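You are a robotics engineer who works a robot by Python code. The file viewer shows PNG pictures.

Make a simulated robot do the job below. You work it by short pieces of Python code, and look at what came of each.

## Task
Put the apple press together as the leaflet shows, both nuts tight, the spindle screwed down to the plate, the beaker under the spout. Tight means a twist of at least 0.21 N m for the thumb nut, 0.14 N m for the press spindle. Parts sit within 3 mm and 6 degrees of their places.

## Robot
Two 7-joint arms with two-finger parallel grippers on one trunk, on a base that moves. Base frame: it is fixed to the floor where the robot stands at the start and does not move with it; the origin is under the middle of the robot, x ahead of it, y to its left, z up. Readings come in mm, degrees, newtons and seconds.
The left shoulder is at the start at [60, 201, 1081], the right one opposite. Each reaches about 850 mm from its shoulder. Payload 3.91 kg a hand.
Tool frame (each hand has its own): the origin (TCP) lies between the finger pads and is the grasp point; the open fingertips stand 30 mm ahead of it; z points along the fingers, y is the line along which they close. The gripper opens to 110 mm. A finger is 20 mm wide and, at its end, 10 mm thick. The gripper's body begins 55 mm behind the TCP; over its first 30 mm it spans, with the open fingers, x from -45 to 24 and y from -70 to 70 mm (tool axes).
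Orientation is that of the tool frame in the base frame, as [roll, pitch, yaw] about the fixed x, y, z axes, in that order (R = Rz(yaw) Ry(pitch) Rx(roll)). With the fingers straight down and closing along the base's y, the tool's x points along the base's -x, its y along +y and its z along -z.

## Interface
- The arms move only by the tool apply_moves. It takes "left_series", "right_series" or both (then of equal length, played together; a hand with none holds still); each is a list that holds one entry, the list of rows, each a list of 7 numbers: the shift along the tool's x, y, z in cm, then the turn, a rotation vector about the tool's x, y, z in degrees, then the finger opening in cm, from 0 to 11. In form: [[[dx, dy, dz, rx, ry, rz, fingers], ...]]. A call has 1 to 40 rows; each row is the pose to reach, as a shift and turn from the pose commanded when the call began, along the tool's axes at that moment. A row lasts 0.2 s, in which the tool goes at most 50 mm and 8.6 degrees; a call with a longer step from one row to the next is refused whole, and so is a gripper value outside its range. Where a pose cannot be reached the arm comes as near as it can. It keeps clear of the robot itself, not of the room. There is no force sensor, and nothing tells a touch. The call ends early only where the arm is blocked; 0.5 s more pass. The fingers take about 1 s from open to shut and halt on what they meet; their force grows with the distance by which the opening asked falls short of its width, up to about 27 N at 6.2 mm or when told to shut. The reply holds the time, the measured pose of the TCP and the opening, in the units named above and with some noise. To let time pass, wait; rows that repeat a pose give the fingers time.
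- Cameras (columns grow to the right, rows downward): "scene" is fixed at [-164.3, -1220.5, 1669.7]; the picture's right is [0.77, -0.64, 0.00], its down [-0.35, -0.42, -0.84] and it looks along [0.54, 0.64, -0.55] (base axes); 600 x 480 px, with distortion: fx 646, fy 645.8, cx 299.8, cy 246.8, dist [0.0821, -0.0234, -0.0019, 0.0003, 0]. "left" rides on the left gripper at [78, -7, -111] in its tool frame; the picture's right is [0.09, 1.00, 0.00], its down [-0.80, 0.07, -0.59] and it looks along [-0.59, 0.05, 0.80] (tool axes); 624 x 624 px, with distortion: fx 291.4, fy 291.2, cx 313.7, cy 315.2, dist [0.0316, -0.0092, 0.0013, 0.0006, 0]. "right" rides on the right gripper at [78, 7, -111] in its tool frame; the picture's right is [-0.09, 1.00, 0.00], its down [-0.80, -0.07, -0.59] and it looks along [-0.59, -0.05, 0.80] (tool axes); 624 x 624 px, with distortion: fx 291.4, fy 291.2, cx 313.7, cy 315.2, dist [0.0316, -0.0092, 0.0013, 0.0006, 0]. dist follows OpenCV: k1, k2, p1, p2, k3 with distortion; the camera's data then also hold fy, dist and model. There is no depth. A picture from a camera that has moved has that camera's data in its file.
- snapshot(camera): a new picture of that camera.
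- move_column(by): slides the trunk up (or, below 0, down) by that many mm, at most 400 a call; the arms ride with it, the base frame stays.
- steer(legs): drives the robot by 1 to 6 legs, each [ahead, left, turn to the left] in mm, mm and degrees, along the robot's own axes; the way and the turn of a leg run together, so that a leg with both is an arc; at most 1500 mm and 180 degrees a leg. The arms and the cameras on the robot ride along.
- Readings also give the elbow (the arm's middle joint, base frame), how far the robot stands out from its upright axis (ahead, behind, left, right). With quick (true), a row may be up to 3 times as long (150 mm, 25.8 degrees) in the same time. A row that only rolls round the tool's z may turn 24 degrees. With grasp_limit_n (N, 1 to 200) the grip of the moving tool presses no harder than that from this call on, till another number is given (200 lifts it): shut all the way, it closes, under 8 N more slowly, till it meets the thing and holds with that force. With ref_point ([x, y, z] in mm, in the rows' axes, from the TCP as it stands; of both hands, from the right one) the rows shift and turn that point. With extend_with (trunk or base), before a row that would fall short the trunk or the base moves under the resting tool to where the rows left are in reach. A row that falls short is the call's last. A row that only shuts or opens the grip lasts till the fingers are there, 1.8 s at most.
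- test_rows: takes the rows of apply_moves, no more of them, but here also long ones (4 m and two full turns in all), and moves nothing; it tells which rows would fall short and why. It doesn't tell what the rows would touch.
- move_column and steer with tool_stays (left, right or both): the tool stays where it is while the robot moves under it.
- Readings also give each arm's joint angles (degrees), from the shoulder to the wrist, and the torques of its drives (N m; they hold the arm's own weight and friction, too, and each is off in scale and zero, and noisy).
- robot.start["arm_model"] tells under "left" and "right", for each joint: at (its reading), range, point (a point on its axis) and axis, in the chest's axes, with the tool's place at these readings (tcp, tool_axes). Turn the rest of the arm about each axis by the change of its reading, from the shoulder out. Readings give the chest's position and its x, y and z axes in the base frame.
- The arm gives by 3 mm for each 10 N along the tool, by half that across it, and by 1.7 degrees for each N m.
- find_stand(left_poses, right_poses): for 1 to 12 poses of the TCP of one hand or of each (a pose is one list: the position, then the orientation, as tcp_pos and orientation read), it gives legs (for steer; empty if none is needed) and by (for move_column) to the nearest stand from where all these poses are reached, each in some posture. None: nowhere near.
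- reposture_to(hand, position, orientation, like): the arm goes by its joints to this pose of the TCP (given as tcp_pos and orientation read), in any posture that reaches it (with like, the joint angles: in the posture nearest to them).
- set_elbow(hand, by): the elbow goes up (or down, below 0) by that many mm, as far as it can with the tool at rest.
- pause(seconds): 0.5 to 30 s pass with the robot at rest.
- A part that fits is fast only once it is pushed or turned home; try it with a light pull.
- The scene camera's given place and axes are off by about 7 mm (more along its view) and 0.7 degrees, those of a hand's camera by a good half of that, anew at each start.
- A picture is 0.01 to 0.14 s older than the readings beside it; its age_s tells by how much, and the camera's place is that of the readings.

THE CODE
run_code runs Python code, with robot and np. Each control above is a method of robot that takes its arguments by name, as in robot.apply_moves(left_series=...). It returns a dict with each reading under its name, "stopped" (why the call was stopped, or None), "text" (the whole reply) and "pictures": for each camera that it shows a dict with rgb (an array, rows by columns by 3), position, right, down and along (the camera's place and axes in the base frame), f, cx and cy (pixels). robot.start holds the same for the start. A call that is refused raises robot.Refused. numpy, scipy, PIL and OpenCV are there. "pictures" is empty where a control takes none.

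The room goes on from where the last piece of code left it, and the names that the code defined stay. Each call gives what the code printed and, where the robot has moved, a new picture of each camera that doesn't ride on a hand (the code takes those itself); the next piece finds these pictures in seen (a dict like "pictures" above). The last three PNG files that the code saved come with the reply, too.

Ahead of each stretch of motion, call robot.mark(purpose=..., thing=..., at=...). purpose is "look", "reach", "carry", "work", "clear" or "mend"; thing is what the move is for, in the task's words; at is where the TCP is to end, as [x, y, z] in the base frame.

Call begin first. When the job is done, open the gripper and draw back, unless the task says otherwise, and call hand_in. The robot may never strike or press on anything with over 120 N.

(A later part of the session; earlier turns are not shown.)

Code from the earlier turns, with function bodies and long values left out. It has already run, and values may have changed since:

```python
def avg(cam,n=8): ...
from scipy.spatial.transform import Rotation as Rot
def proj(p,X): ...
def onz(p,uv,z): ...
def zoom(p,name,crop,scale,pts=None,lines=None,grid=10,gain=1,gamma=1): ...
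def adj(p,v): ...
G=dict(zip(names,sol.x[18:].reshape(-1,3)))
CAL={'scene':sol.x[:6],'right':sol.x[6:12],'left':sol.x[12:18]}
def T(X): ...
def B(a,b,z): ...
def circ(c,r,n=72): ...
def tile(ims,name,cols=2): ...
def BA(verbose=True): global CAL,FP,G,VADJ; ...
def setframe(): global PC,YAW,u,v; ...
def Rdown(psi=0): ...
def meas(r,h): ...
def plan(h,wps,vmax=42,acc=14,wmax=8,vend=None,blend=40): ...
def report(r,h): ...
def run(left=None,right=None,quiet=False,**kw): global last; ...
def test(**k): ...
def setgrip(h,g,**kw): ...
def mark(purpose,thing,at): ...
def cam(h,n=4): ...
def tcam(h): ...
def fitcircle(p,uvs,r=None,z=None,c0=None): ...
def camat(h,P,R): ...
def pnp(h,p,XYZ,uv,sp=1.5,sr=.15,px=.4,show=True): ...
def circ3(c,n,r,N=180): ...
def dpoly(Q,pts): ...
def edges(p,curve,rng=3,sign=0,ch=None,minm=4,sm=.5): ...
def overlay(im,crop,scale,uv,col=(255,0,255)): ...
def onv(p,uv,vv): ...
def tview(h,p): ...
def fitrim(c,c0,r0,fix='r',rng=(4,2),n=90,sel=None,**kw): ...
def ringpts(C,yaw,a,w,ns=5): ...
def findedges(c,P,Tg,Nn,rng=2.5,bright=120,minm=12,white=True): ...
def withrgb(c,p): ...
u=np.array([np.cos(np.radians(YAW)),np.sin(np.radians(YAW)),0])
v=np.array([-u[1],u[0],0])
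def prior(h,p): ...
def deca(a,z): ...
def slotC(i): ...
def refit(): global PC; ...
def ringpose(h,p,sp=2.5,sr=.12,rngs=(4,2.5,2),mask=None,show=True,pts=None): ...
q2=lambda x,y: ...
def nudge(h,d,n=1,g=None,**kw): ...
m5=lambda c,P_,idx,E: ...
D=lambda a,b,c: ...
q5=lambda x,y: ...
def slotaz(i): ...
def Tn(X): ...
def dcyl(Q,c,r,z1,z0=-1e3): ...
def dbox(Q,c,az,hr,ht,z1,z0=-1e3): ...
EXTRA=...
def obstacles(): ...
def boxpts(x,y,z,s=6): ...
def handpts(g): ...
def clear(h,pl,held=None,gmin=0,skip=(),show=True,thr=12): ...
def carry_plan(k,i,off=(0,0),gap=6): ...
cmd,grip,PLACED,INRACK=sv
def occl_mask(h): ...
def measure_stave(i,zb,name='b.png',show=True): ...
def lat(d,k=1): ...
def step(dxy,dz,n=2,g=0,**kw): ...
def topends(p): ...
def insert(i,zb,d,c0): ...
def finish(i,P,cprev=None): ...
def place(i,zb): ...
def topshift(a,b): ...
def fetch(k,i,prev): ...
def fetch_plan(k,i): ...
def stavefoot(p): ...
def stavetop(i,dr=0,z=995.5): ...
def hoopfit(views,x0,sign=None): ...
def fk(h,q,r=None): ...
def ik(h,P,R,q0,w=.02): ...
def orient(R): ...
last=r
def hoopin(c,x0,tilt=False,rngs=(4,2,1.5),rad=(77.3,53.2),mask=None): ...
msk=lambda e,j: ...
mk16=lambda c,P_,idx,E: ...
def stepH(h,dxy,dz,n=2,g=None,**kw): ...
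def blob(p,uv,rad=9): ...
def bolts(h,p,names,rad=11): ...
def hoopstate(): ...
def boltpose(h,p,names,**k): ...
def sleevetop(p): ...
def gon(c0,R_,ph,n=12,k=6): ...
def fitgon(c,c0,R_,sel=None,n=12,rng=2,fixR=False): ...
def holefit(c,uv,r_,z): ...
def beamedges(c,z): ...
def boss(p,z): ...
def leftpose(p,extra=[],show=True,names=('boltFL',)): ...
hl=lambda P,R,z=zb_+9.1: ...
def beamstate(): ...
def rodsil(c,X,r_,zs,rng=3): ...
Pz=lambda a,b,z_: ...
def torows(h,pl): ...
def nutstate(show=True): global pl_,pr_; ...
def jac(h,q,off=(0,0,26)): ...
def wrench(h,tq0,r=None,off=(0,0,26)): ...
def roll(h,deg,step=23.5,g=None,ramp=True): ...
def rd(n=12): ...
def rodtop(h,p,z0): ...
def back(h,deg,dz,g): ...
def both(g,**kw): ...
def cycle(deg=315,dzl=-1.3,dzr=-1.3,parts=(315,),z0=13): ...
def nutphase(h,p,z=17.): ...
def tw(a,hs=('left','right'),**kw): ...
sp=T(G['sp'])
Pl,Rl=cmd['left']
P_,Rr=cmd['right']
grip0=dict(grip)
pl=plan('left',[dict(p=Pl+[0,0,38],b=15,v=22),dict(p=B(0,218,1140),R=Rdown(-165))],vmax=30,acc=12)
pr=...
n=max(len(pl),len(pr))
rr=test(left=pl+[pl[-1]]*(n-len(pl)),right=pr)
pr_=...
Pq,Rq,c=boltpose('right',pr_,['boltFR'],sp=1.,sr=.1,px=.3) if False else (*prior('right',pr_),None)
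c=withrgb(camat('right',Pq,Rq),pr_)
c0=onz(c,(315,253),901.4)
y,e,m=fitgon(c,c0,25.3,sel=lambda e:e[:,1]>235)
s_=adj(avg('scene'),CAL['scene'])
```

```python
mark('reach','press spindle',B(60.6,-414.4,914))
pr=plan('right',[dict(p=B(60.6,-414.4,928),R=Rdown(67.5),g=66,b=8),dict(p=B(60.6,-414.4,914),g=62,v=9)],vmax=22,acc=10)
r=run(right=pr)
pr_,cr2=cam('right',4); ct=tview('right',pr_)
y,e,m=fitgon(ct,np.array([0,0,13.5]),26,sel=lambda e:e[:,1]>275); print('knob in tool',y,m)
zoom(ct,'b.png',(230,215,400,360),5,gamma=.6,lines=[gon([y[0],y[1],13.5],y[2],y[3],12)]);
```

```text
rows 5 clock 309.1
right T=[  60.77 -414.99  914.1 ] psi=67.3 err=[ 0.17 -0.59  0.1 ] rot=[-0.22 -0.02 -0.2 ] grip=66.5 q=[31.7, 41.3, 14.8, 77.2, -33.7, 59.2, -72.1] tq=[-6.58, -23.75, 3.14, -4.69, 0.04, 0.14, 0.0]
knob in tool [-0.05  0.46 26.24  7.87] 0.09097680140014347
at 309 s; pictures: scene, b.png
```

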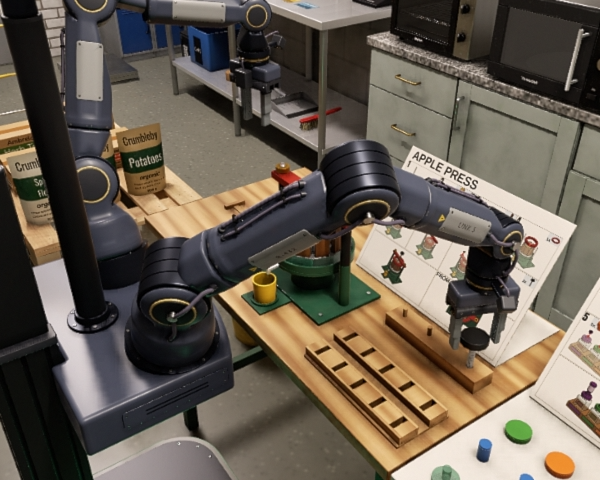

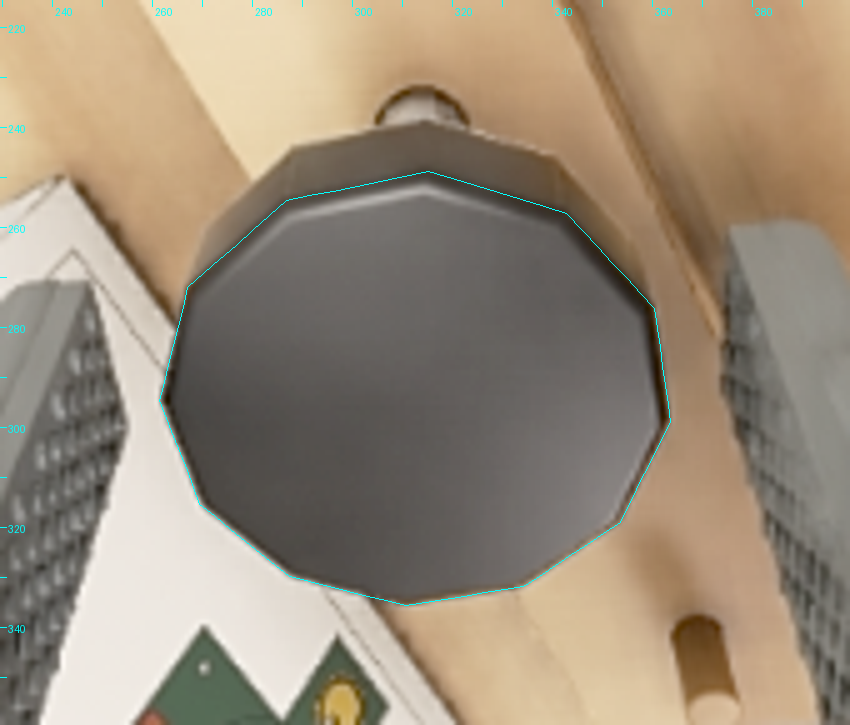

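```python
r=setgrip('right',0)
pr_,cr2=cam('right',4); ct=tview('right',pr_)
y,e,m=fitgon(ct,np.array([0,0,13.5]),26,sel=lambda e:(e[:,1]>305)); print('knob in tool',y,m)
zoom(ct,'b.png',(230,215,400,360),5,gamma=.6,lines=[gon([y[0],y[1],13.5],y[2],y[3],12)]);
P_,Rr=cmd['right']
sppts=np.array([[7*np.cos(a),7*np.sin(a),z] for a in np.arange(0,6.28,1) for z in(60,90,113)])
EXTRA.pop('sp',None)
pr=plan('right',[dict(p=P_+[0,0,55],v=22,b=22),dict(p=B(40,-320,1120),R=Rdown(115),b=80),dict(p=B(10,-150,1192),R=Rdown(165),b=60),dict(p=B(0.8,-0.3,1166),R=Rdown(200))],vmax=42,acc=14,wmax=8.3)
print(len(pr)); clear('right',pr,sppts,gmin=47,thr=40); rr=test(right=pr)
for i in range(5): print(T(pr[i][0]))
```

```text
rows 1 clock 310.1
right T=[  60.71 -415.4   914.1 ] psi=67.4 err=[ 0.11 -1.    0.1 ] rot=[-0.09  0.04 -0.1 ] grip=50.5 q=[31.8, 41.4, 14.8, 76.9, -33.5, 59.5, -72.3] tq=[-5.97, -24.47, 3.18, -4.57, 0.01, 0.03, -0.02]
knob in tool [-0.05  0.07 26.1   8.24] 0.07464835842158316
20
clearance {'postR': (19.0, 15), 'beam': (23.5, 19), 'boss': (14.5, 19), 'nutR': (24.8, 16)}
every row is in reach
[  60.6  -414.4   927.68]
[  60.59 -414.36  949.48]
[  59.77 -410.6   971.07]
[  56.82 -397.09  996.69]
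[  53.25 -380.7  1022.9 ]
at 310 s; pictures: scene, b.png
```

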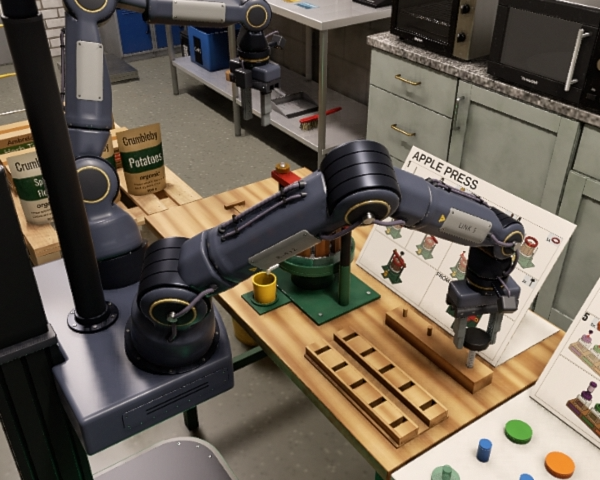

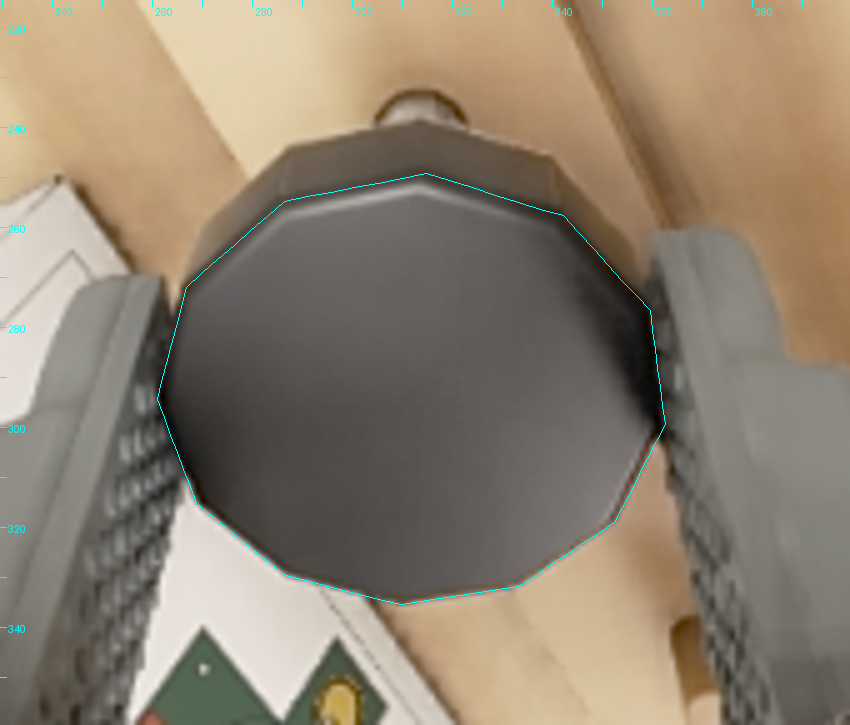

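```python
mark('carry','press spindle',B(0.8,-0.3,1166))
r=run(right=pr)
pr_,cr2=cam('right',4); pl_,cl2=cam('left',4)
tile([zoom(cr2,None,(0,0,624,624),1,gamma=.8),zoom(cl2,None,(312,156,624,468),2)],'b.png')
```

```text
rows 20 clock 314.6
right T=[   0.24    0.86 1166.2 ] psi=-159.9 err=[-0.56  1.16  0.2 ] rot=[0.32 0.01 0.1 ] grip=50.5 q=[-7.9, 40.5, 49.7, 71.6, -41.6, 97.1, -145.3] tq=[-5.64, -20.7, 4.76, -4.65, 0.07, -0.13, -0.03]
at 315 s; pictures: scene, b.png
```

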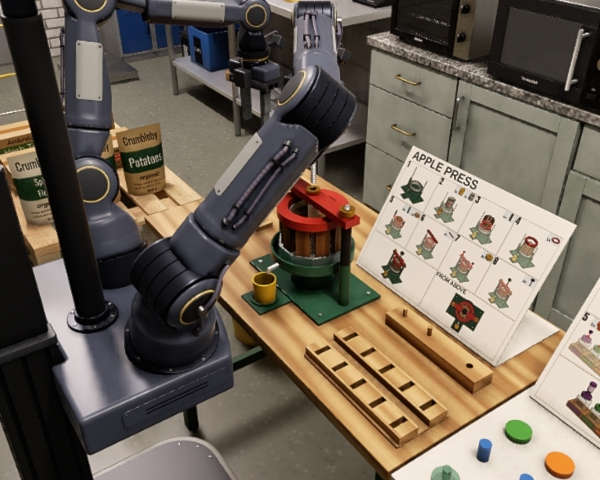

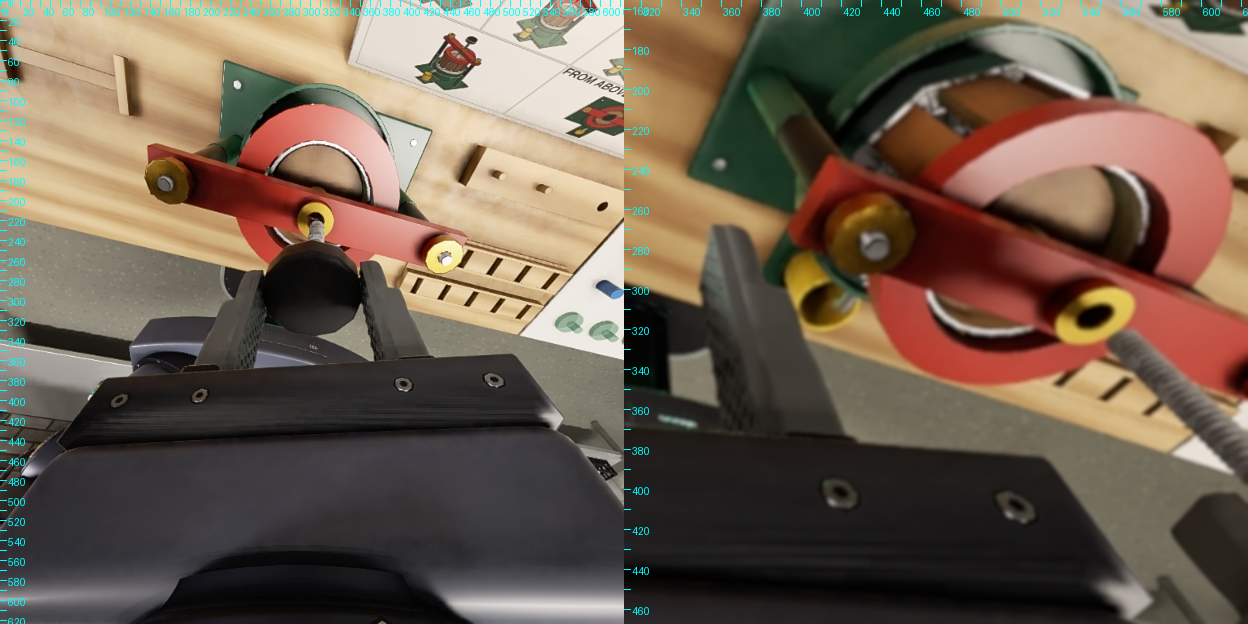

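```python
Pq,Rq,cR=boltpose('right',pr_,['boltBR','boltBL'],sp=1.2,sr=.1,px=.25)
Pw,Rw,cL=boltpose('left',pl_,['boltBL','boltFL'],sp=1.2,sr=.1,px=.25)
def spmeas(cR,cL,ztip):
    out=[]; ims=[]
    for nm,c,crop,sc in(('R',cR,(290,195,340,255),9),('L',cL,(510,285,624,400),4.7)):
        uvb=proj(c,B(0,0,1037.4))[0]
        xb,e,m=fitrim(c,B(0,0,1037.4),15.15,fix='rz',rng=(4,2),n=72); 
        s=rodsil(c,xb[:3],6,np.linspace(ztip+4,ztip+22,16),rng=5)
        print(nm,'boss',T(xb[:3]),round(m,2),'shaft vs boss',s); out.append(s)
        ims.append(zoom(c,None,crop,sc,gamma=.8,lines=[circ(xb[:3],15.15),circ(xb[:3],7.2),circ(np.r_[xb[:2],ztip],6),circ(np.r_[xb[:2],ztip+30],6)]))
    tile(ims,'b.png')
    if all(o is not None for o in out):
        d=np.linalg.solve(np.array([o[0] for o in out]),[o[1] for o in out]); print('shaft minus boss (u,v)',d); return d
spmeas(cR,cL,1057)
```

```text
pnp [  -0.23    0.01 1166.85] minus cmd [-1.03  0.31  0.85] rot [0.22 0.01 0.17] rms px 0.10513062923455462
pnp [  -1.99  218.17 1140.86] minus cmd [-1.99  0.17  0.86] rot [-0.06  0.05 -0.02] rms px 0.14935540483870746
R boss [  -0.09   -0.49 1037.4 ] 0.11 shaft vs boss (array([ 0.24, -0.97]), np.float64(1.0971933545556607), np.float64(5.719363155604709))
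L boss [  -1.12   -0.4  1037.4 ] 0.19 shaft vs boss (array([ 0.96, -0.29]), np.float64(0.3391347794413937), np.float64(5.926919549974628))
shaft minus boss (u,v) [ 0.01 -1.13]
at 315 s; pictures: b.png
```

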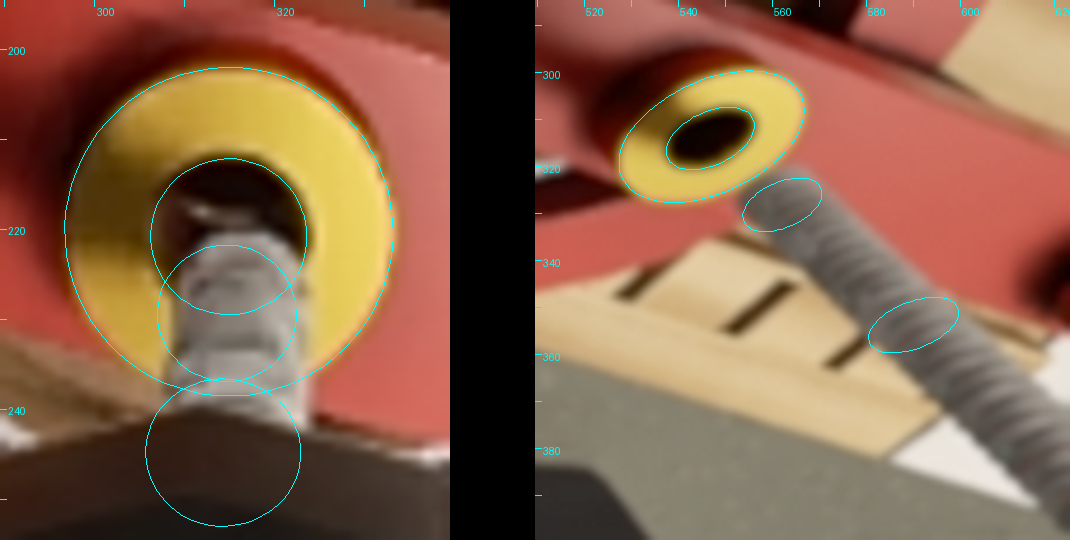

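```python
mark('carry','press spindle',B(0.8,0.5,1146))
TQs=np.array(last['right_joint torques'])
P_,Rr=cmd['right']; dr=0.8*v
pr=[(P_+dr+[0,0,-z_],Rr,0) for z_ in(4,10,14.5,17.5,20)]
r=run(right=pr); print(wrench('right',TQs,off=(0,0,112)))
def splook(zt):
    global pr_,pl_
    pr_,_=cam('right',4); pl_,_=cam('left',4)
    Pq,Rq,cR=boltpose('right',pr_,['boltBR','boltBL'],sp=1.2,sr=.1,px=.25)
    return spmeas(cR,withrgb(cL,pl_),zt)
splook(1040)
```

```text
rows 5 clock 316.1
right T=[   1.12    1.06 1146.5 ] psi=-160.0 err=[0.32 0.56 0.5 ] rot=[ 0.38  0.14 -0.  ] grip=50.5 q=[-6.6, 41.0, 49.3, 74.7, -41.7, 93.9, -144.5] tq=[-5.41, -19.62, 4.61, -5.25, -0.25, 0.1, -0.01]
[-0.43  1.11  0.1 ]
pnp [  -0.44    0.6  1146.03] minus cmd [-1.24  0.1   0.03] rot [0.34 0.22 0.1 ] rms px 0.12593700291362153
R boss [   0.05   -0.31 1037.4 ] 0.1 shaft vs boss (array([ 0.24, -0.97]), np.float64(-0.03589531190756201), np.float64(5.947934341598766))
L boss [  -1.15   -0.42 1037.4 ] 0.17 shaft vs boss (array([ 0.96, -0.29]), np.float64(0.06226753824423348), np.float64(5.617016025801283))
shaft minus boss (u,v) [0.08 0.06]
at 316 s; pictures: scene, b.png
```

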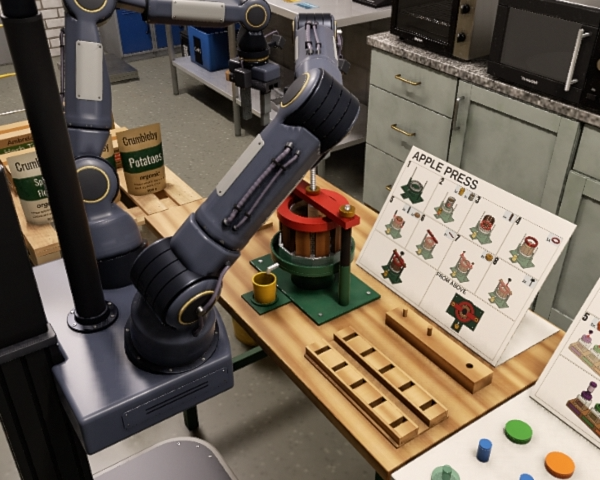

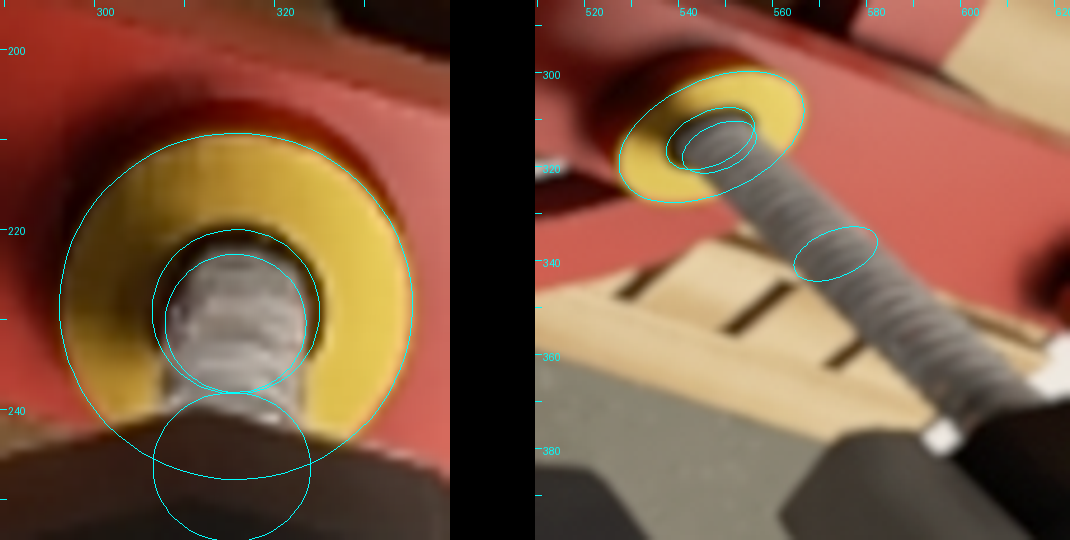

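```python
mark('carry','press spindle',B(0.8,0.5,1120))
for k in range(6):
    r=stepH('right',0*u,-5.5,n=2); F=wrench('right',TQs,off=(0,0,90)); ez=meas(r,'right')[0][2]-cmd['right'][0][2]; print('   F',F,'ez',ez)
    if F[2]>4 or ez>1.8 or np.hypot(F[0],F[1])>4: break
splook(1040)
```

```text
rows 2 clock 316.7
right T=[   1.13    0.05 1143.6 ] psi=-160.1 err=[ 0.33 -0.45  3.1 ] rot=[ 0.41  0.04 -0.1 ] grip=50.5 q=[-6.4, 41.1, 49.2, 74.9, -41.9, 93.6, -144.5] tq=[-4.7, -14.99, 3.0, -2.35, 0.19, -0.2, -0.01]
   F [ 0.21 -0.56 11.48] ez 3.099999999999909
pnp [   0.03   -0.59 1144.12] minus cmd [-0.77 -1.09  3.62] rot [0.4  0.02 0.01] rms px 0.12237776134547097
R boss [  -0.03   -0.33 1037.4 ] 0.15 shaft vs boss (array([ 0.22, -0.98]), np.float64(0.03270342804627768), np.float64(5.945132066937035))
L boss [  -1.01    0.24 1037.4 ] 0.2 shaft vs boss (array([ 0.96, -0.29]), np.float64(0.09898892167350315), np.float64(5.583255045199179))
shaft minus boss (u,v) [ 0.1  -0.01]
at 317 s; pictures: scene, b.png
```

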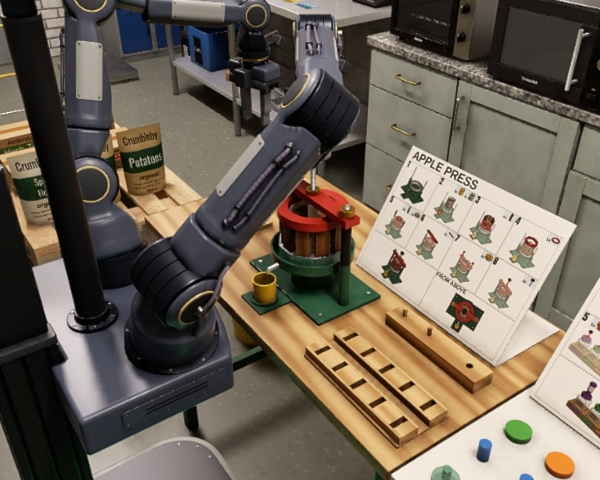

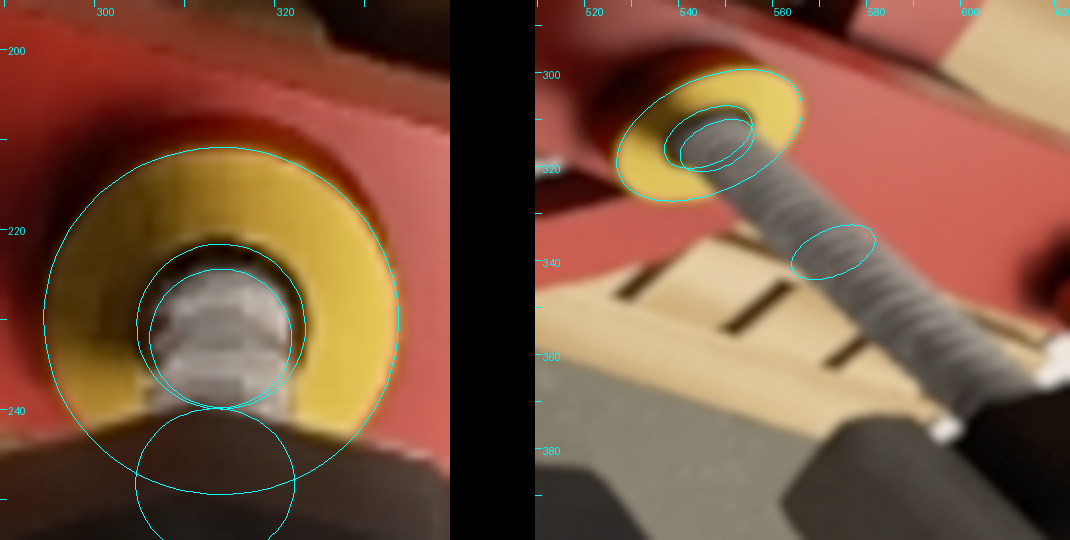

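```python
def knobz(z0,show=True):
    """height of the knob from the left camera: its outline about the boss's axis"""
    global pl_
    pl_,_=cam('left',3); return pl_
s0=adj(avg('scene'),CAL['scene'])
mark('work','press spindle',B(0.8,0.5,1140))
pr=roll('right',-150); rr=test(right=pr)
if 'every row' in rr['text']:
    r=run(right=pr)
    pr_,cr2=cam('right',4); pl_,cl2=cam('left',4)
    Pq,Rq,cR=boltpose('right',pr_,['boltBR','boltBL','boltFR','boltFL'],sp=1.2,sr=.1,px=.25)
    tile([zoom(cr2,None,(0,0,624,624),1,gamma=.8),zoom(cl2,None,(416,260,624,468),3)],'b.png')
```

```text
every row is in reach
rows 8 clock 318.7
right T=[  -0.03    0.52 1142.3 ] psi=50.3 err=[-0.83  0.02  1.8 ] rot=[-0.28 -0.03  0.3 ] grip=50.5 q=[-22.8, 34.5, 19.7, 75.1, -26.5, 86.4, -5.1] tq=[-6.93, -17.39, 3.26, -5.2, 0.51, -0.66, 0.01]
pnp [  -0.18    0.29 1141.62] minus cmd [-0.98 -0.21  1.12] rot [-0.39 -0.1   0.53] rms px 3.2831815729548777
at 319 s; pictures: scene, b.png
```

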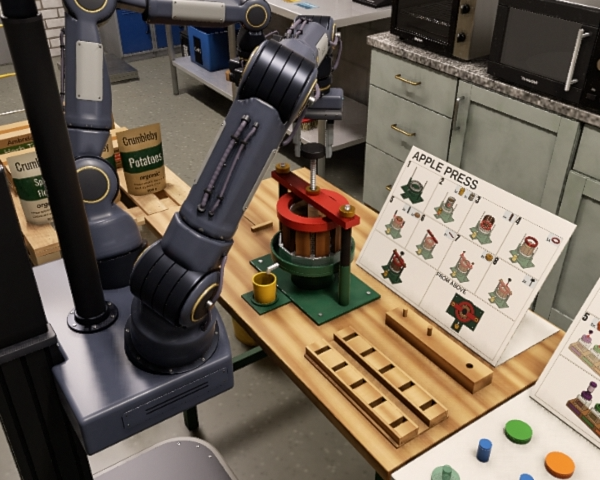

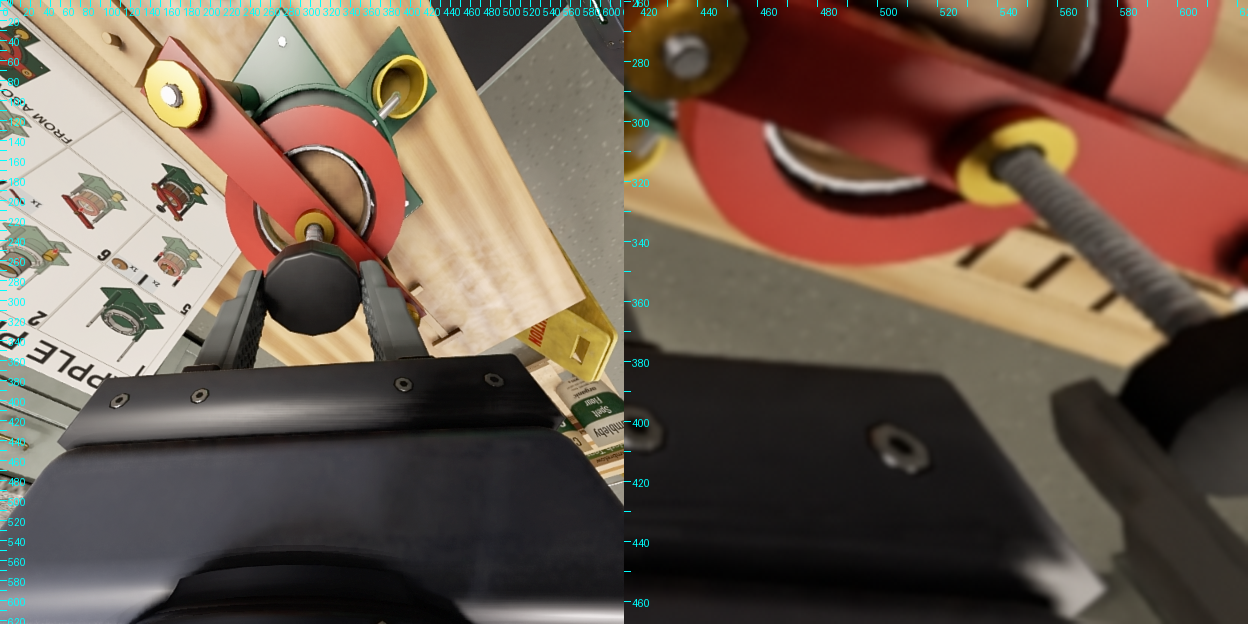

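```python
def knob(show=False):
    global pr_
    pr_,_=cam('right',3); ct=tview('right',pr_)
    y,e,m=fitgon(ct,np.array([0,0,13.5]),26,sel=lambda e:(e[:,1]>303),rng=3)
    cp=ct['position']; s=26.12/y[2]; X=cp+s*(np.r_[y[:2],13.5]-cp)
    Pp,Rp=prior('right',pr_); c=withrgb(camat('right',Pp,Rp),pr_)
    xb,e,mb=fitrim(c,B(0,0,1037.4),15.15,fix='r',rng=(4,2),n=72,sel=lambda e:e[:,1]<236) if proj(c,B(0,0,1037.4))[0][1]<238 else (np.full(4,np.nan),0,0)
    d=Rp@np.array([np.cos(np.radians(y[3])),np.sin(np.radians(y[3])),0])
    print('knob in tool',X,'phase %.1f world %.1f res %.2f'%(y[3],np.degrees(np.arctan2(d[1],d[0]))%30,m),'top z %.1f'%(Pp[2]-X[2]+.9),'tool',T(Pp))
    if show: zoom(ct,'b.png',(230,195,400,360),4,gamma=.6,lines=[gon([y[0],y[1],13.5],y[2],y[3],12)])
    return X,y[3]
knob()
def helix(deg,dz,g=0):
    rows=roll('right',-deg); P_,R_=cmd['right']; n=len(rows); w=np.ones(n); w[0]=w[-1]=.5; s=np.cumsum(w)/w.sum()
    return [(P_+[0,0,dz*f],R2,g) for f,(_,R2,_) in zip(s,rows)]
def stroke(deg,dz1,dz2,g=0):
    P_,R_=cmd['right']; n=int(np.ceil((deg-16.6)/23.8)); s=[8.3]+list(8.3+(deg-16.6)*np.arange(1,n+1)/n)+[deg]
    return [(P_+[0,0,dz1+(dz2 if i==n+1 else 0)],Rot.from_rotvec([0,0,-np.radians(x)]).as_matrix()@R_,g) for i,x in enumerate(s)]
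for a in(175,185,195): test(right=helix(a,-.3))
```

```text
knob in tool [-1.6  -0.13 15.1 ] phase 4.7 world 9.2 res 0.05 top z 1128.1 tool [   0.26    0.37 1142.34]
every row is in reach
every row is in reach
every row is in reach
at 319 s; pictures: scene
```

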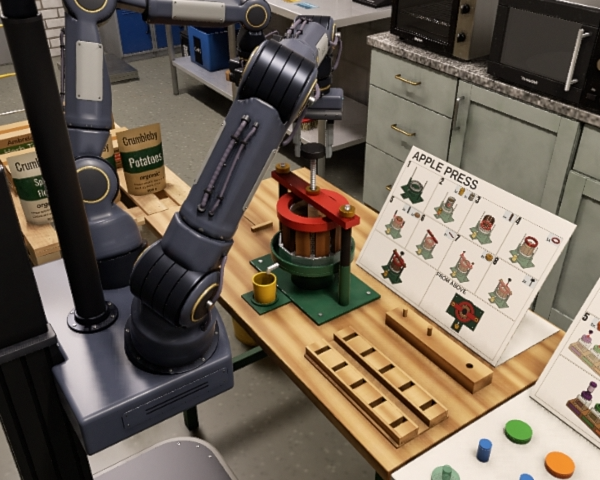

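```python
try: r=run(right=helix(185,-.8)); HEL=True
except robot.Refused as ex:
    print('refused',ex); HEL=False; r=run(right=stroke(185,-.4,-.4))
knob(True)
```

```text
rows 9 clock 320.8
right T=[   1.43    0.08 1138.6 ] psi=-135.2 err=[ 0.63 -0.42 -1.1 ] rot=[-0.21  0.21 -0.2 ] grip=50.5 q=[-47.0, 34.8, -20.0, 75.2, -6.2, 82.0, 165.7] tq=[-7.42, -18.55, 1.7, -7.32, 0.4, -0.94, 0.05]
knob in tool [-1.41 -0.07 14.83] phase 4.4 world 3.9 res 0.06 top z 1125.3 tool [   1.3     0.55 1139.2 ]
at 321 s; pictures: scene, b.png
```

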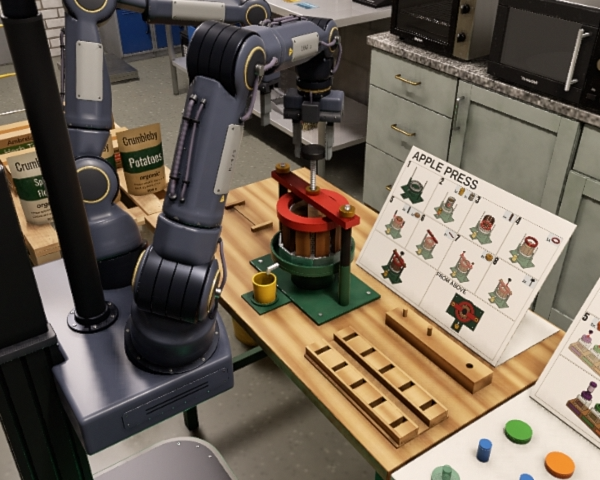

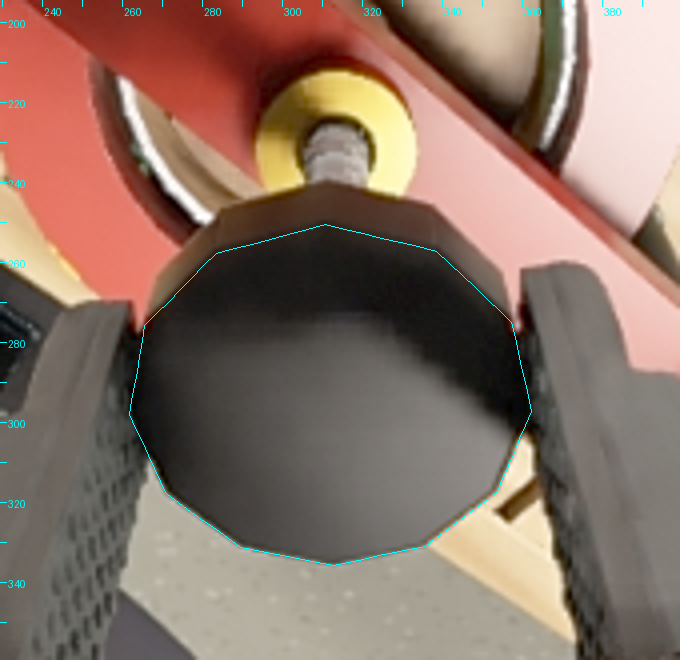

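```python
def regrip(deg=350,dz=0,dxy=np.zeros(3)):
    setgrip('right',60,quiet=True)
    pr=[(P+dxy,R,g) for P,R,g in back('right',deg,dz,60)]
    rr=robot.test_rows(right_series=[torows('right',pr)])
    if 'every row' not in rr['text']: print(rr['text']); return False
    run(right=pr+[(pr[-1][0],pr[-1][1],0)]); knob(); return True
def turn(deg,lead):
    global HEL
    dz=-lead*deg/360
    if HEL:
        try: return run(right=helix(deg,dz))
        except robot.Refused as ex: print('refused',ex); HEL=False
    return run(right=stroke(deg,dz/2,dz/2))
mark('work','press spindle',cmd['right'][0]+[0,0,-5.4])
if regrip(350,-.5):
    r=turn(350,5); knob(True)
```

```text
rows 18 clock 326.8
right T=[   1.12    0.15 1139.1 ] psi=-145.1 err=[ 0.32 -0.35 -0.1 ] rot=[-0.14  0.02 -0.1 ] grip=50.8 q=[-5.3, 42.5, 51.8, 75.5, -44.1, 94.4, -157.9] tq=[-8.06, -19.6, 5.65, -4.27, 0.46, -0.55, 0.01]
knob in tool [-1.08 -0.03 14.78] phase 24.4 world 4.1 res 0.06 top z 1125.4 tool [   0.57    0.53 1139.33]
rows 16 clock 330.4
right T=[   1.09   -0.46 1133.5 ] psi=-135.0 err=[ 0.29 -0.96 -0.84] rot=[-0.14  0.    0.  ] grip=50.8 q=[-46.5, 34.6, -19.0, 76.4, -6.9, 80.7, 166.1] tq=[-7.13, -16.5, 1.57, -6.07, 0.75, 0.3, 0.0]
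knob in tool [-1.27 -0.04 15.01] phase 24.5 world 14.0 res 0.04 top z 1119.5 tool [   0.87    0.16 1133.61]
at 330 s; pictures: scene, b.png
```

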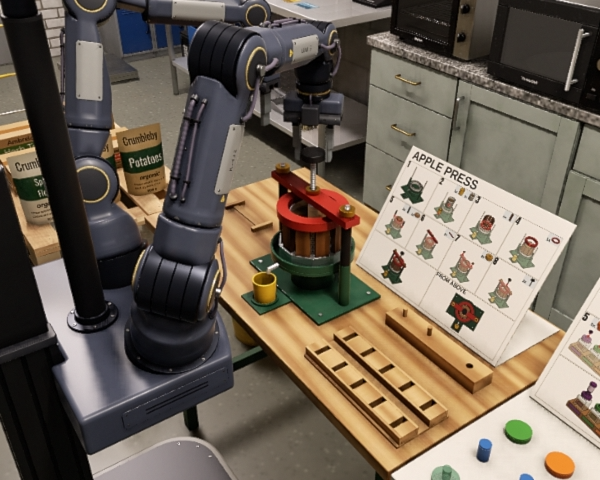

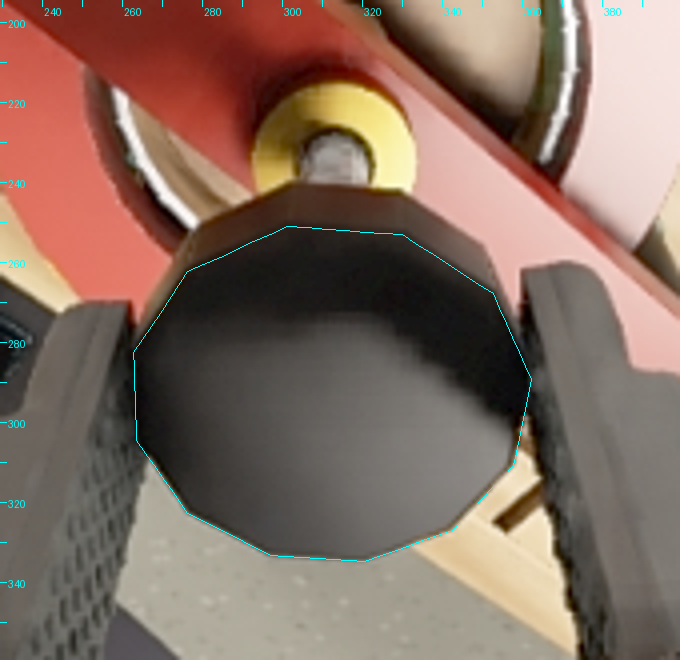

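```python
for k in range(2):
    mark('work','press spindle',cmd['right'][0]+[0,0,-6])
    if not regrip(350,-.3 if k==0 else 0): break
    r=turn(350,6); knob(True)
    if r['stopped'] or abs(r['right_joint torques'][6])>.13: break
s_=adj(avg('scene',8),CAL['scene']); zoom(s_,'c.png',(280,140,350,230),9,gamma=.7,pts=[B(0,0,999.5),B(0,0,1013.7),B(0,0,1037.4)]);
```

```text
rows 18 clock 336.1
right T=[   0.96    1.54 1134.1 ] psi=-145.1 err=[0.16 1.04 0.06] rot=[-0.16 -0.11 -0.1 ] grip=50.2 q=[-5.3, 42.1, 50.9, 76.4, -43.7, 93.0, -158.0] tq=[-6.85, -19.84, 5.76, -3.86, 0.79, 0.05, -0.01]
knob in tool [-1.58 -0.07 14.84] phase 14.5 world 14.0 res 0.07 top z 1120.0 tool [   0.79    1.05 1133.98]
rows 16 clock 339.7
right T=[   0.77   -0.29 1128.4 ] psi=-135.3 err=[-0.03 -0.79  0.19] rot=[ 0.07 -0.21 -0.3 ] grip=50.2 q=[-47.2, 34.7, -20.3, 77.5, -6.2, 79.1, 165.8] tq=[-6.7, -16.37, 1.27, -6.88, 0.58, 0.01, -0.02]
knob in tool [-2.07 -0.11 15.42] phase 14.9 world 23.4 res 0.08 top z 1113.9 tool [   0.73    0.09 1128.46]
rows 18 clock 346.1
right T=[   0.61   -0.71 1128.8 ] psi=-144.8 err=[-0.19 -1.21  0.59] rot=[-0.06  0.08  0.2 ] grip=50.7 q=[-4.4, 42.7, 51.7, 77.2, -44.2, 92.5, -157.9] tq=[-6.7, -20.05, 5.26, -4.81, 0.24, 0.1, 0.0]
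knob in tool [-0.76 -0.07 15.05] phase 5.3 world 23.4 res 0.06 top z 1114.5 tool [   0.56    0.02 1128.63]
rows 16 clock 349.7
right T=[  -0.02   -0.48 1122.4 ] psi=-135.2 err=[-0.82 -0.98  0.03] rot=[ 0.07  0.07 -0.2 ] grip=50.7 q=[-46.5, 34.9, -19.7, 78.1, -6.5, 78.6, 165.9] tq=[-6.48, -16.46, 1.03, -6.36, 0.46, 0.22, 0.04]
knob in tool [-1.05 -0.04 15.38] phase 5.1 world 3.2 res 0.06 top z 1108.2 tool [   0.24    0.41 1122.69]
at 350 s; pictures: scene, b.png, c.png
```

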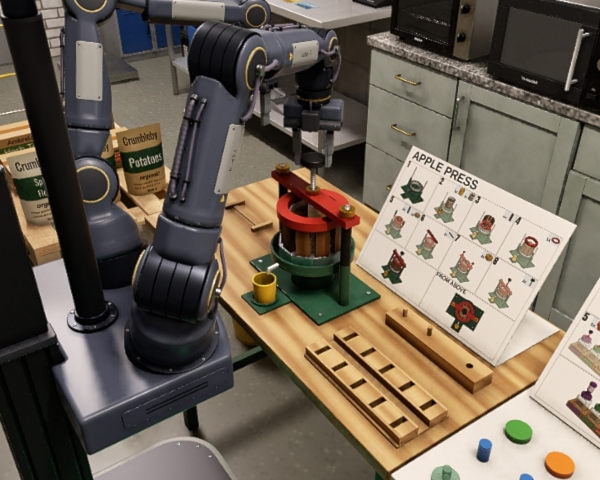

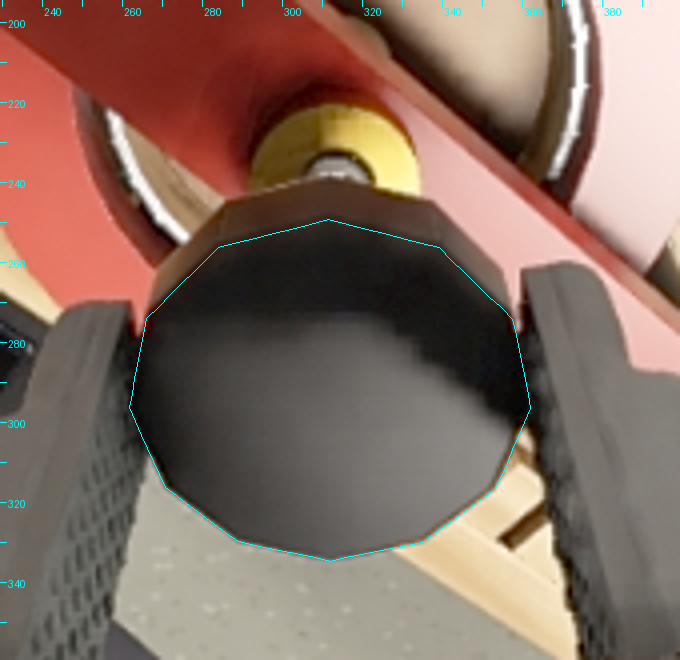

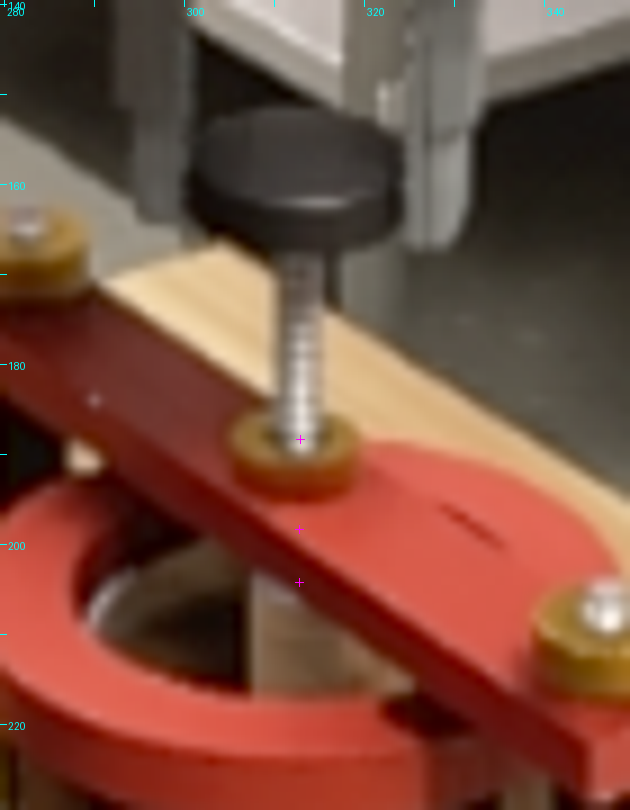

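```python
mark('work','press spindle',cmd['right'][0]+[0,0,-6])
if regrip(350,0):
    r=turn(350,6); knob(True)
s_=adj(avg('scene',8),CAL['scene']); zoom(s_,'c.png',(280,140,350,230),9,gamma=.7,pts=[B(0,0,999.5),B(0,0,1013.7),B(0,0,1037.4)]);
```

```text
rows 18 clock 355.2
right T=[   0.81    0.22 1121.9 ] psi=-144.9 err=[ 0.01 -0.28 -0.47] rot=[-0.19 -0.25  0.1 ] grip=50.2 q=[-4.3, 42.7, 51.4, 78.2, -44.6, 91.6, -157.4] tq=[-7.31, -20.21, 5.58, -3.86, 0.86, 0.0, 0.01]
knob in tool [-1.21 -0.07 15.46] phase 25.5 world 3.1 res 0.05 top z 1107.7 tool [   0.45    0.3  1122.27]
rows 16 clock 358.8
right T=[   1.14   -0.05 1116.9 ] psi=-135.1 err=[ 0.34 -0.55  0.36] rot=[-0.21 -0.07 -0.1 ] grip=50.2 q=[-45.9, 35.0, -18.6, 78.8, -7.3, 77.8, 166.3] tq=[-6.74, -16.54, 1.49, -6.42, 0.55, 0.02, 0.03]
knob in tool [-1.13  0.03 15.37] phase 25.9 world 12.6 res 0.10 top z 1102.8 tool [   0.83    0.34 1117.25]
at 359 s; pictures: scene, b.png, c.png
```

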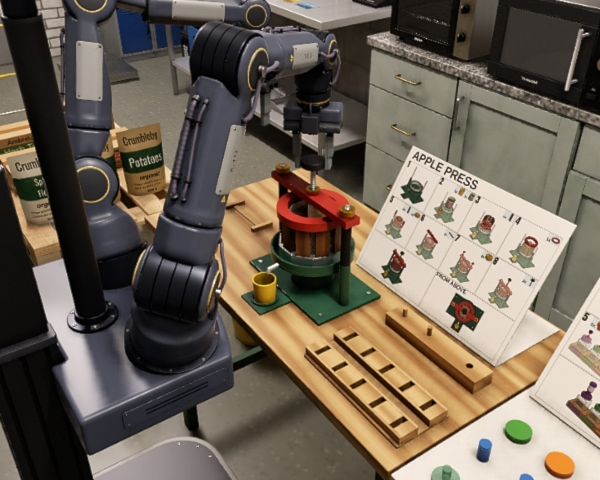

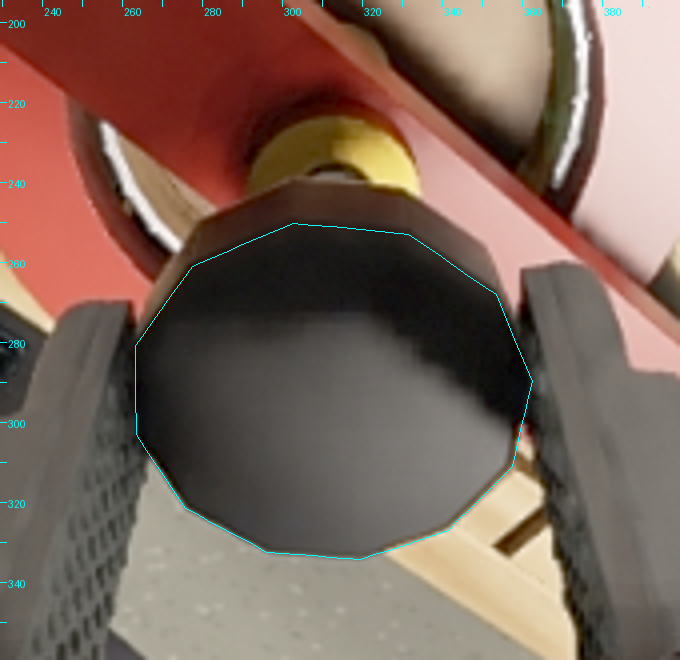

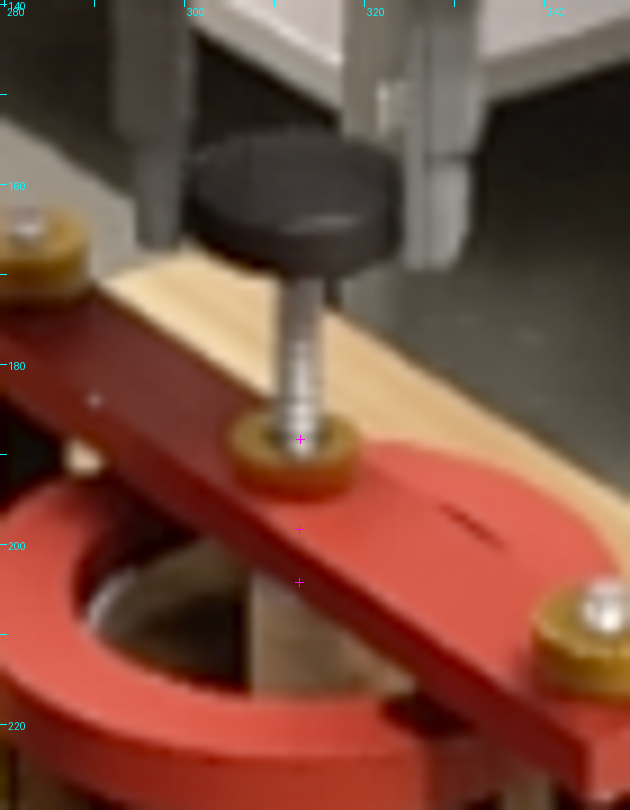

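```python
def helix(deg,dz,g=0):
    rows=roll('right',-deg); P_,R_=cmd['right']; out=[]
    for _,R2,_ in rows:
        a=(-np.degrees(np.arctan2((R2@R_.T)[1,0],(R2@R_.T)[0,0])))%360
        out.append((P_+[0,0,dz*a/deg],R2,g))
    return out
mark('work','press spindle',cmd['right'][0]+[0,0,-3])
tot=1735
if regrip(335,0):
    X,ph0=knob()
    for a in(70,45,45,45,45,45):
        r=turn(a,6); tot+=a; X,ph=knob(True); slip=(ph0-ph+15)%30-15; print('total',tot,'slip',round(slip,1))
        if r['stopped'] or abs(r['right_joint torques'][6])>.11 or abs(slip)>2.5: break
```

```text
rows 17 clock 364.3
right T=[   1.29   -0.44 1117.2 ] psi=-159.9 err=[ 0.49 -0.94  0.66] rot=[-0.2   0.25  0.1 ] grip=50.4 q=[-4.8, 42.5, 49.4, 78.5, -43.4, 90.4, -143.1] tq=[-7.01, -19.28, 5.37, -5.02, 0.14, -0.66, 0.0]
knob in tool [ 0.7  -0.18 14.07] phase 1.2 world 12.5 res 0.10 top z 1104.2 tool [   0.94   -0.24 1117.41]
knob in tool [ 0.7  -0.19 14.06] phase 1.2 world 12.5 res 0.10 top z 1104.2 tool [   0.94   -0.24 1117.41]
rows 4 clock 365.5
right T=[  -0.17    0.91 1116.1 ] psi=130.7 err=[-0.97  0.41  0.73] rot=[-0.08 -0.06  0.7 ] grip=50.6 q=[-12.5, 37.8, 34.8, 79.2, -35.0, 85.1, -79.0] tq=[-5.01, -18.76, 2.78, -4.94, 0.11, 0.23, 0.33]
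knob in tool [ 0.94 -0.19 16.53] phase 25.4 world 9.0 res 0.07 top z 1100.5 tool [  -0.25    0.98 1116.08]
total 1805 slip 5.8
at 366 s; pictures: scene, b.png
```

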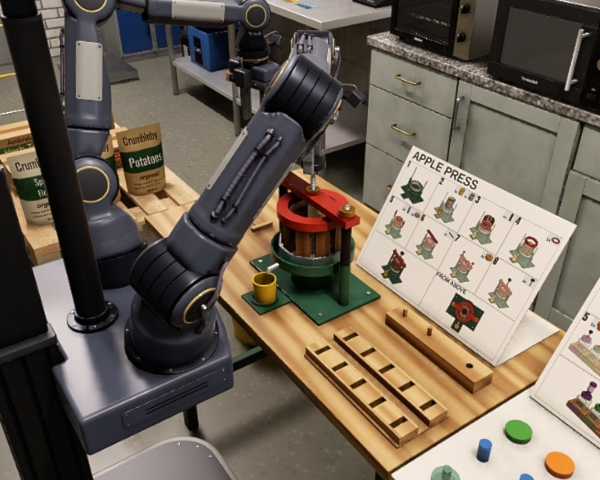

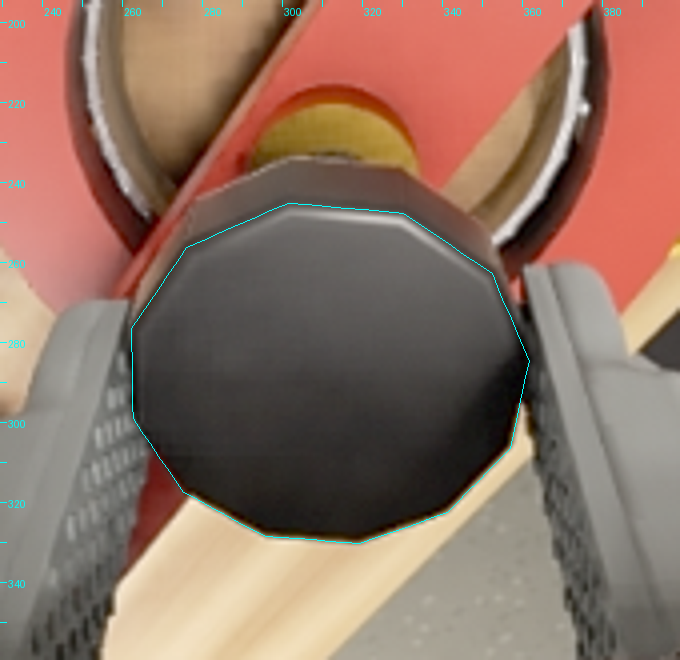

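```python
EXTRA['sp']=lambda Q:np.minimum(dcyl(Q,(0,0),26.5,1103,1088),dcyl(Q,(0,0),7,1090,1000))
Pf=B(-205,-95,1065); tgt=np.array([B(0,0,1001),B(-128,0,860),B(0,0,1100),B(0,-115,1036),B(0,115,1036)])
for ps in(90,75,60):
  for tl_ in(15,25):
    d_=(B(0,0,0)-Pf)*[1,1,0]; d_/=np.linalg.norm(d_); ax=np.cross([0,0,-1],d_)
    Rf=Rot.from_rotvec(np.radians(tl_)*ax).as_matrix()@Rdown(ps); c=camat('right',Pf,Rf); cp=T(c['position'])
    print(ps,tl_,'cam',cp.round(0),'hidden above z %.1f'%(1013.7-(cp[2]-1013.7)/(-cp[0]-18)*12),proj(c,tgt).round(0).tolist())
```

```text
90 15 cam [-239. -188. 1163.] hidden above z 1005.6 [[141.0, 323.0], [299.0, 253.0], [56.0, 413.0], [16.0, 235.0], [170.0, 412.0]]
90 25 cam [-254. -194. 1149.] hidden above z 1006.8 [[171.0, 295.0], [327.0, 236.0], [94.0, 371.0], [60.0, 210.0], [196.0, 378.0]]
75 15 cam [-260. -182. 1158.] hidden above z 1006.5 [[184.0, 353.0], [315.0, 255.0], [127.0, 446.0], [63.0, 299.0], [228.0, 430.0]]
75 25 cam [-273. -188. 1142.] hidden above z 1007.7 [[205.0, 322.0], [338.0, 231.0], [152.0, 403.0], [94.0, 270.0], [245.0, 394.0]]
60 15 cam [-278. -172. 1155.] hidden above z 1007.2 [[227.0, 373.0], [331.0, 253.0], [192.0, 466.0], [112.0, 346.0], [284.0, 438.0]]
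60 25 cam [-291. -178. 1137.] hidden above z 1008.3 [[241.0, 340.0], [348.0, 224.0], [207.0, 424.0], [132.0, 314.0], [294.0, 402.0]]
at 366 s; pictures: none, as the robot has not moved
```

```python
P_,Rr=cmd['right']; Pl,Rl=cmd['left']
Pf=B(-205,-100,1075); d_=(B(0,0,0)-Pf)*[1,1,0]; d_/=np.linalg.norm(d_); ax=np.cross([0,0,-1],d_)
Rf=Rot.from_rotvec(np.radians(20)*ax).as_matrix()@Rdown(88)
g0=grip['right']; grip['right']=66
pr=plan('right',[dict(p=P_+[0,0,42],v=22,b=14),dict(p=B(-120,-58,1160),R=Rot.from_rotvec(np.radians(11)*ax).as_matrix()@Rdown(106),b=50),dict(p=Pf,R=Rf)],vmax=38,acc=12)
clear('right',pr,thr=40); grip['right']=g0
pl=plan('left',[dict(p=B(-70,300,1150))],vmax=20,acc=8)
n=max(len(pl),len(pr)); rr=test(left=pl+[pl[-1]]*(n-len(pl)),right=pr+[pr[-1]]*(n-len(pr)))
if 'every row' in rr['text']:
    mark('clear','press spindle',Pf)
    setgrip('right',66,quiet=True)
    r=run(left=pl,right=pr)
    pr_,cr2=cam('right',6); pl_,cl2=cam('left',6)
    tile([zoom(cr2,None,(0,0,624,624),1,gamma=.8),zoom(cl2,None,(0,0,624,624),1)],'b.png')
    zoom(cr2,'c.png',(10,150,370,420),3.3,gamma=.7);
```

```text
clearance {'sp': (5.6, 0)}
every row is in reach
rows 11 clock 369.2
left T=[ -67.81  299.83 1150.8 ] psi=-165.1 err=[ 2.19 -0.17  0.8 ] rot=[-0.1  -0.03 -0.1 ] grip=44.3 q=[-2.2, 3.0, -0.7, 95.9, -20.2, 82.1, -160.3] tq=[-2.39, -7.51, 2.11, -5.33, 0.18, -0.03, 0.01]
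right T=[-205.86  -98.64 1076.2 ] psi=89.2 err=[-0.86  1.36  1.2 ] rot=[-0.14  0.02 -0.25] grip=65.7 q=[-3.4, -17.2, 33.7, 137.8, -12.9, 49.1, -46.9] tq=[-0.71, 0.31, 0.44, -6.49, -0.14, -0.34, -0.01]
at 369 s; pictures: scene, b.png, c.png
```

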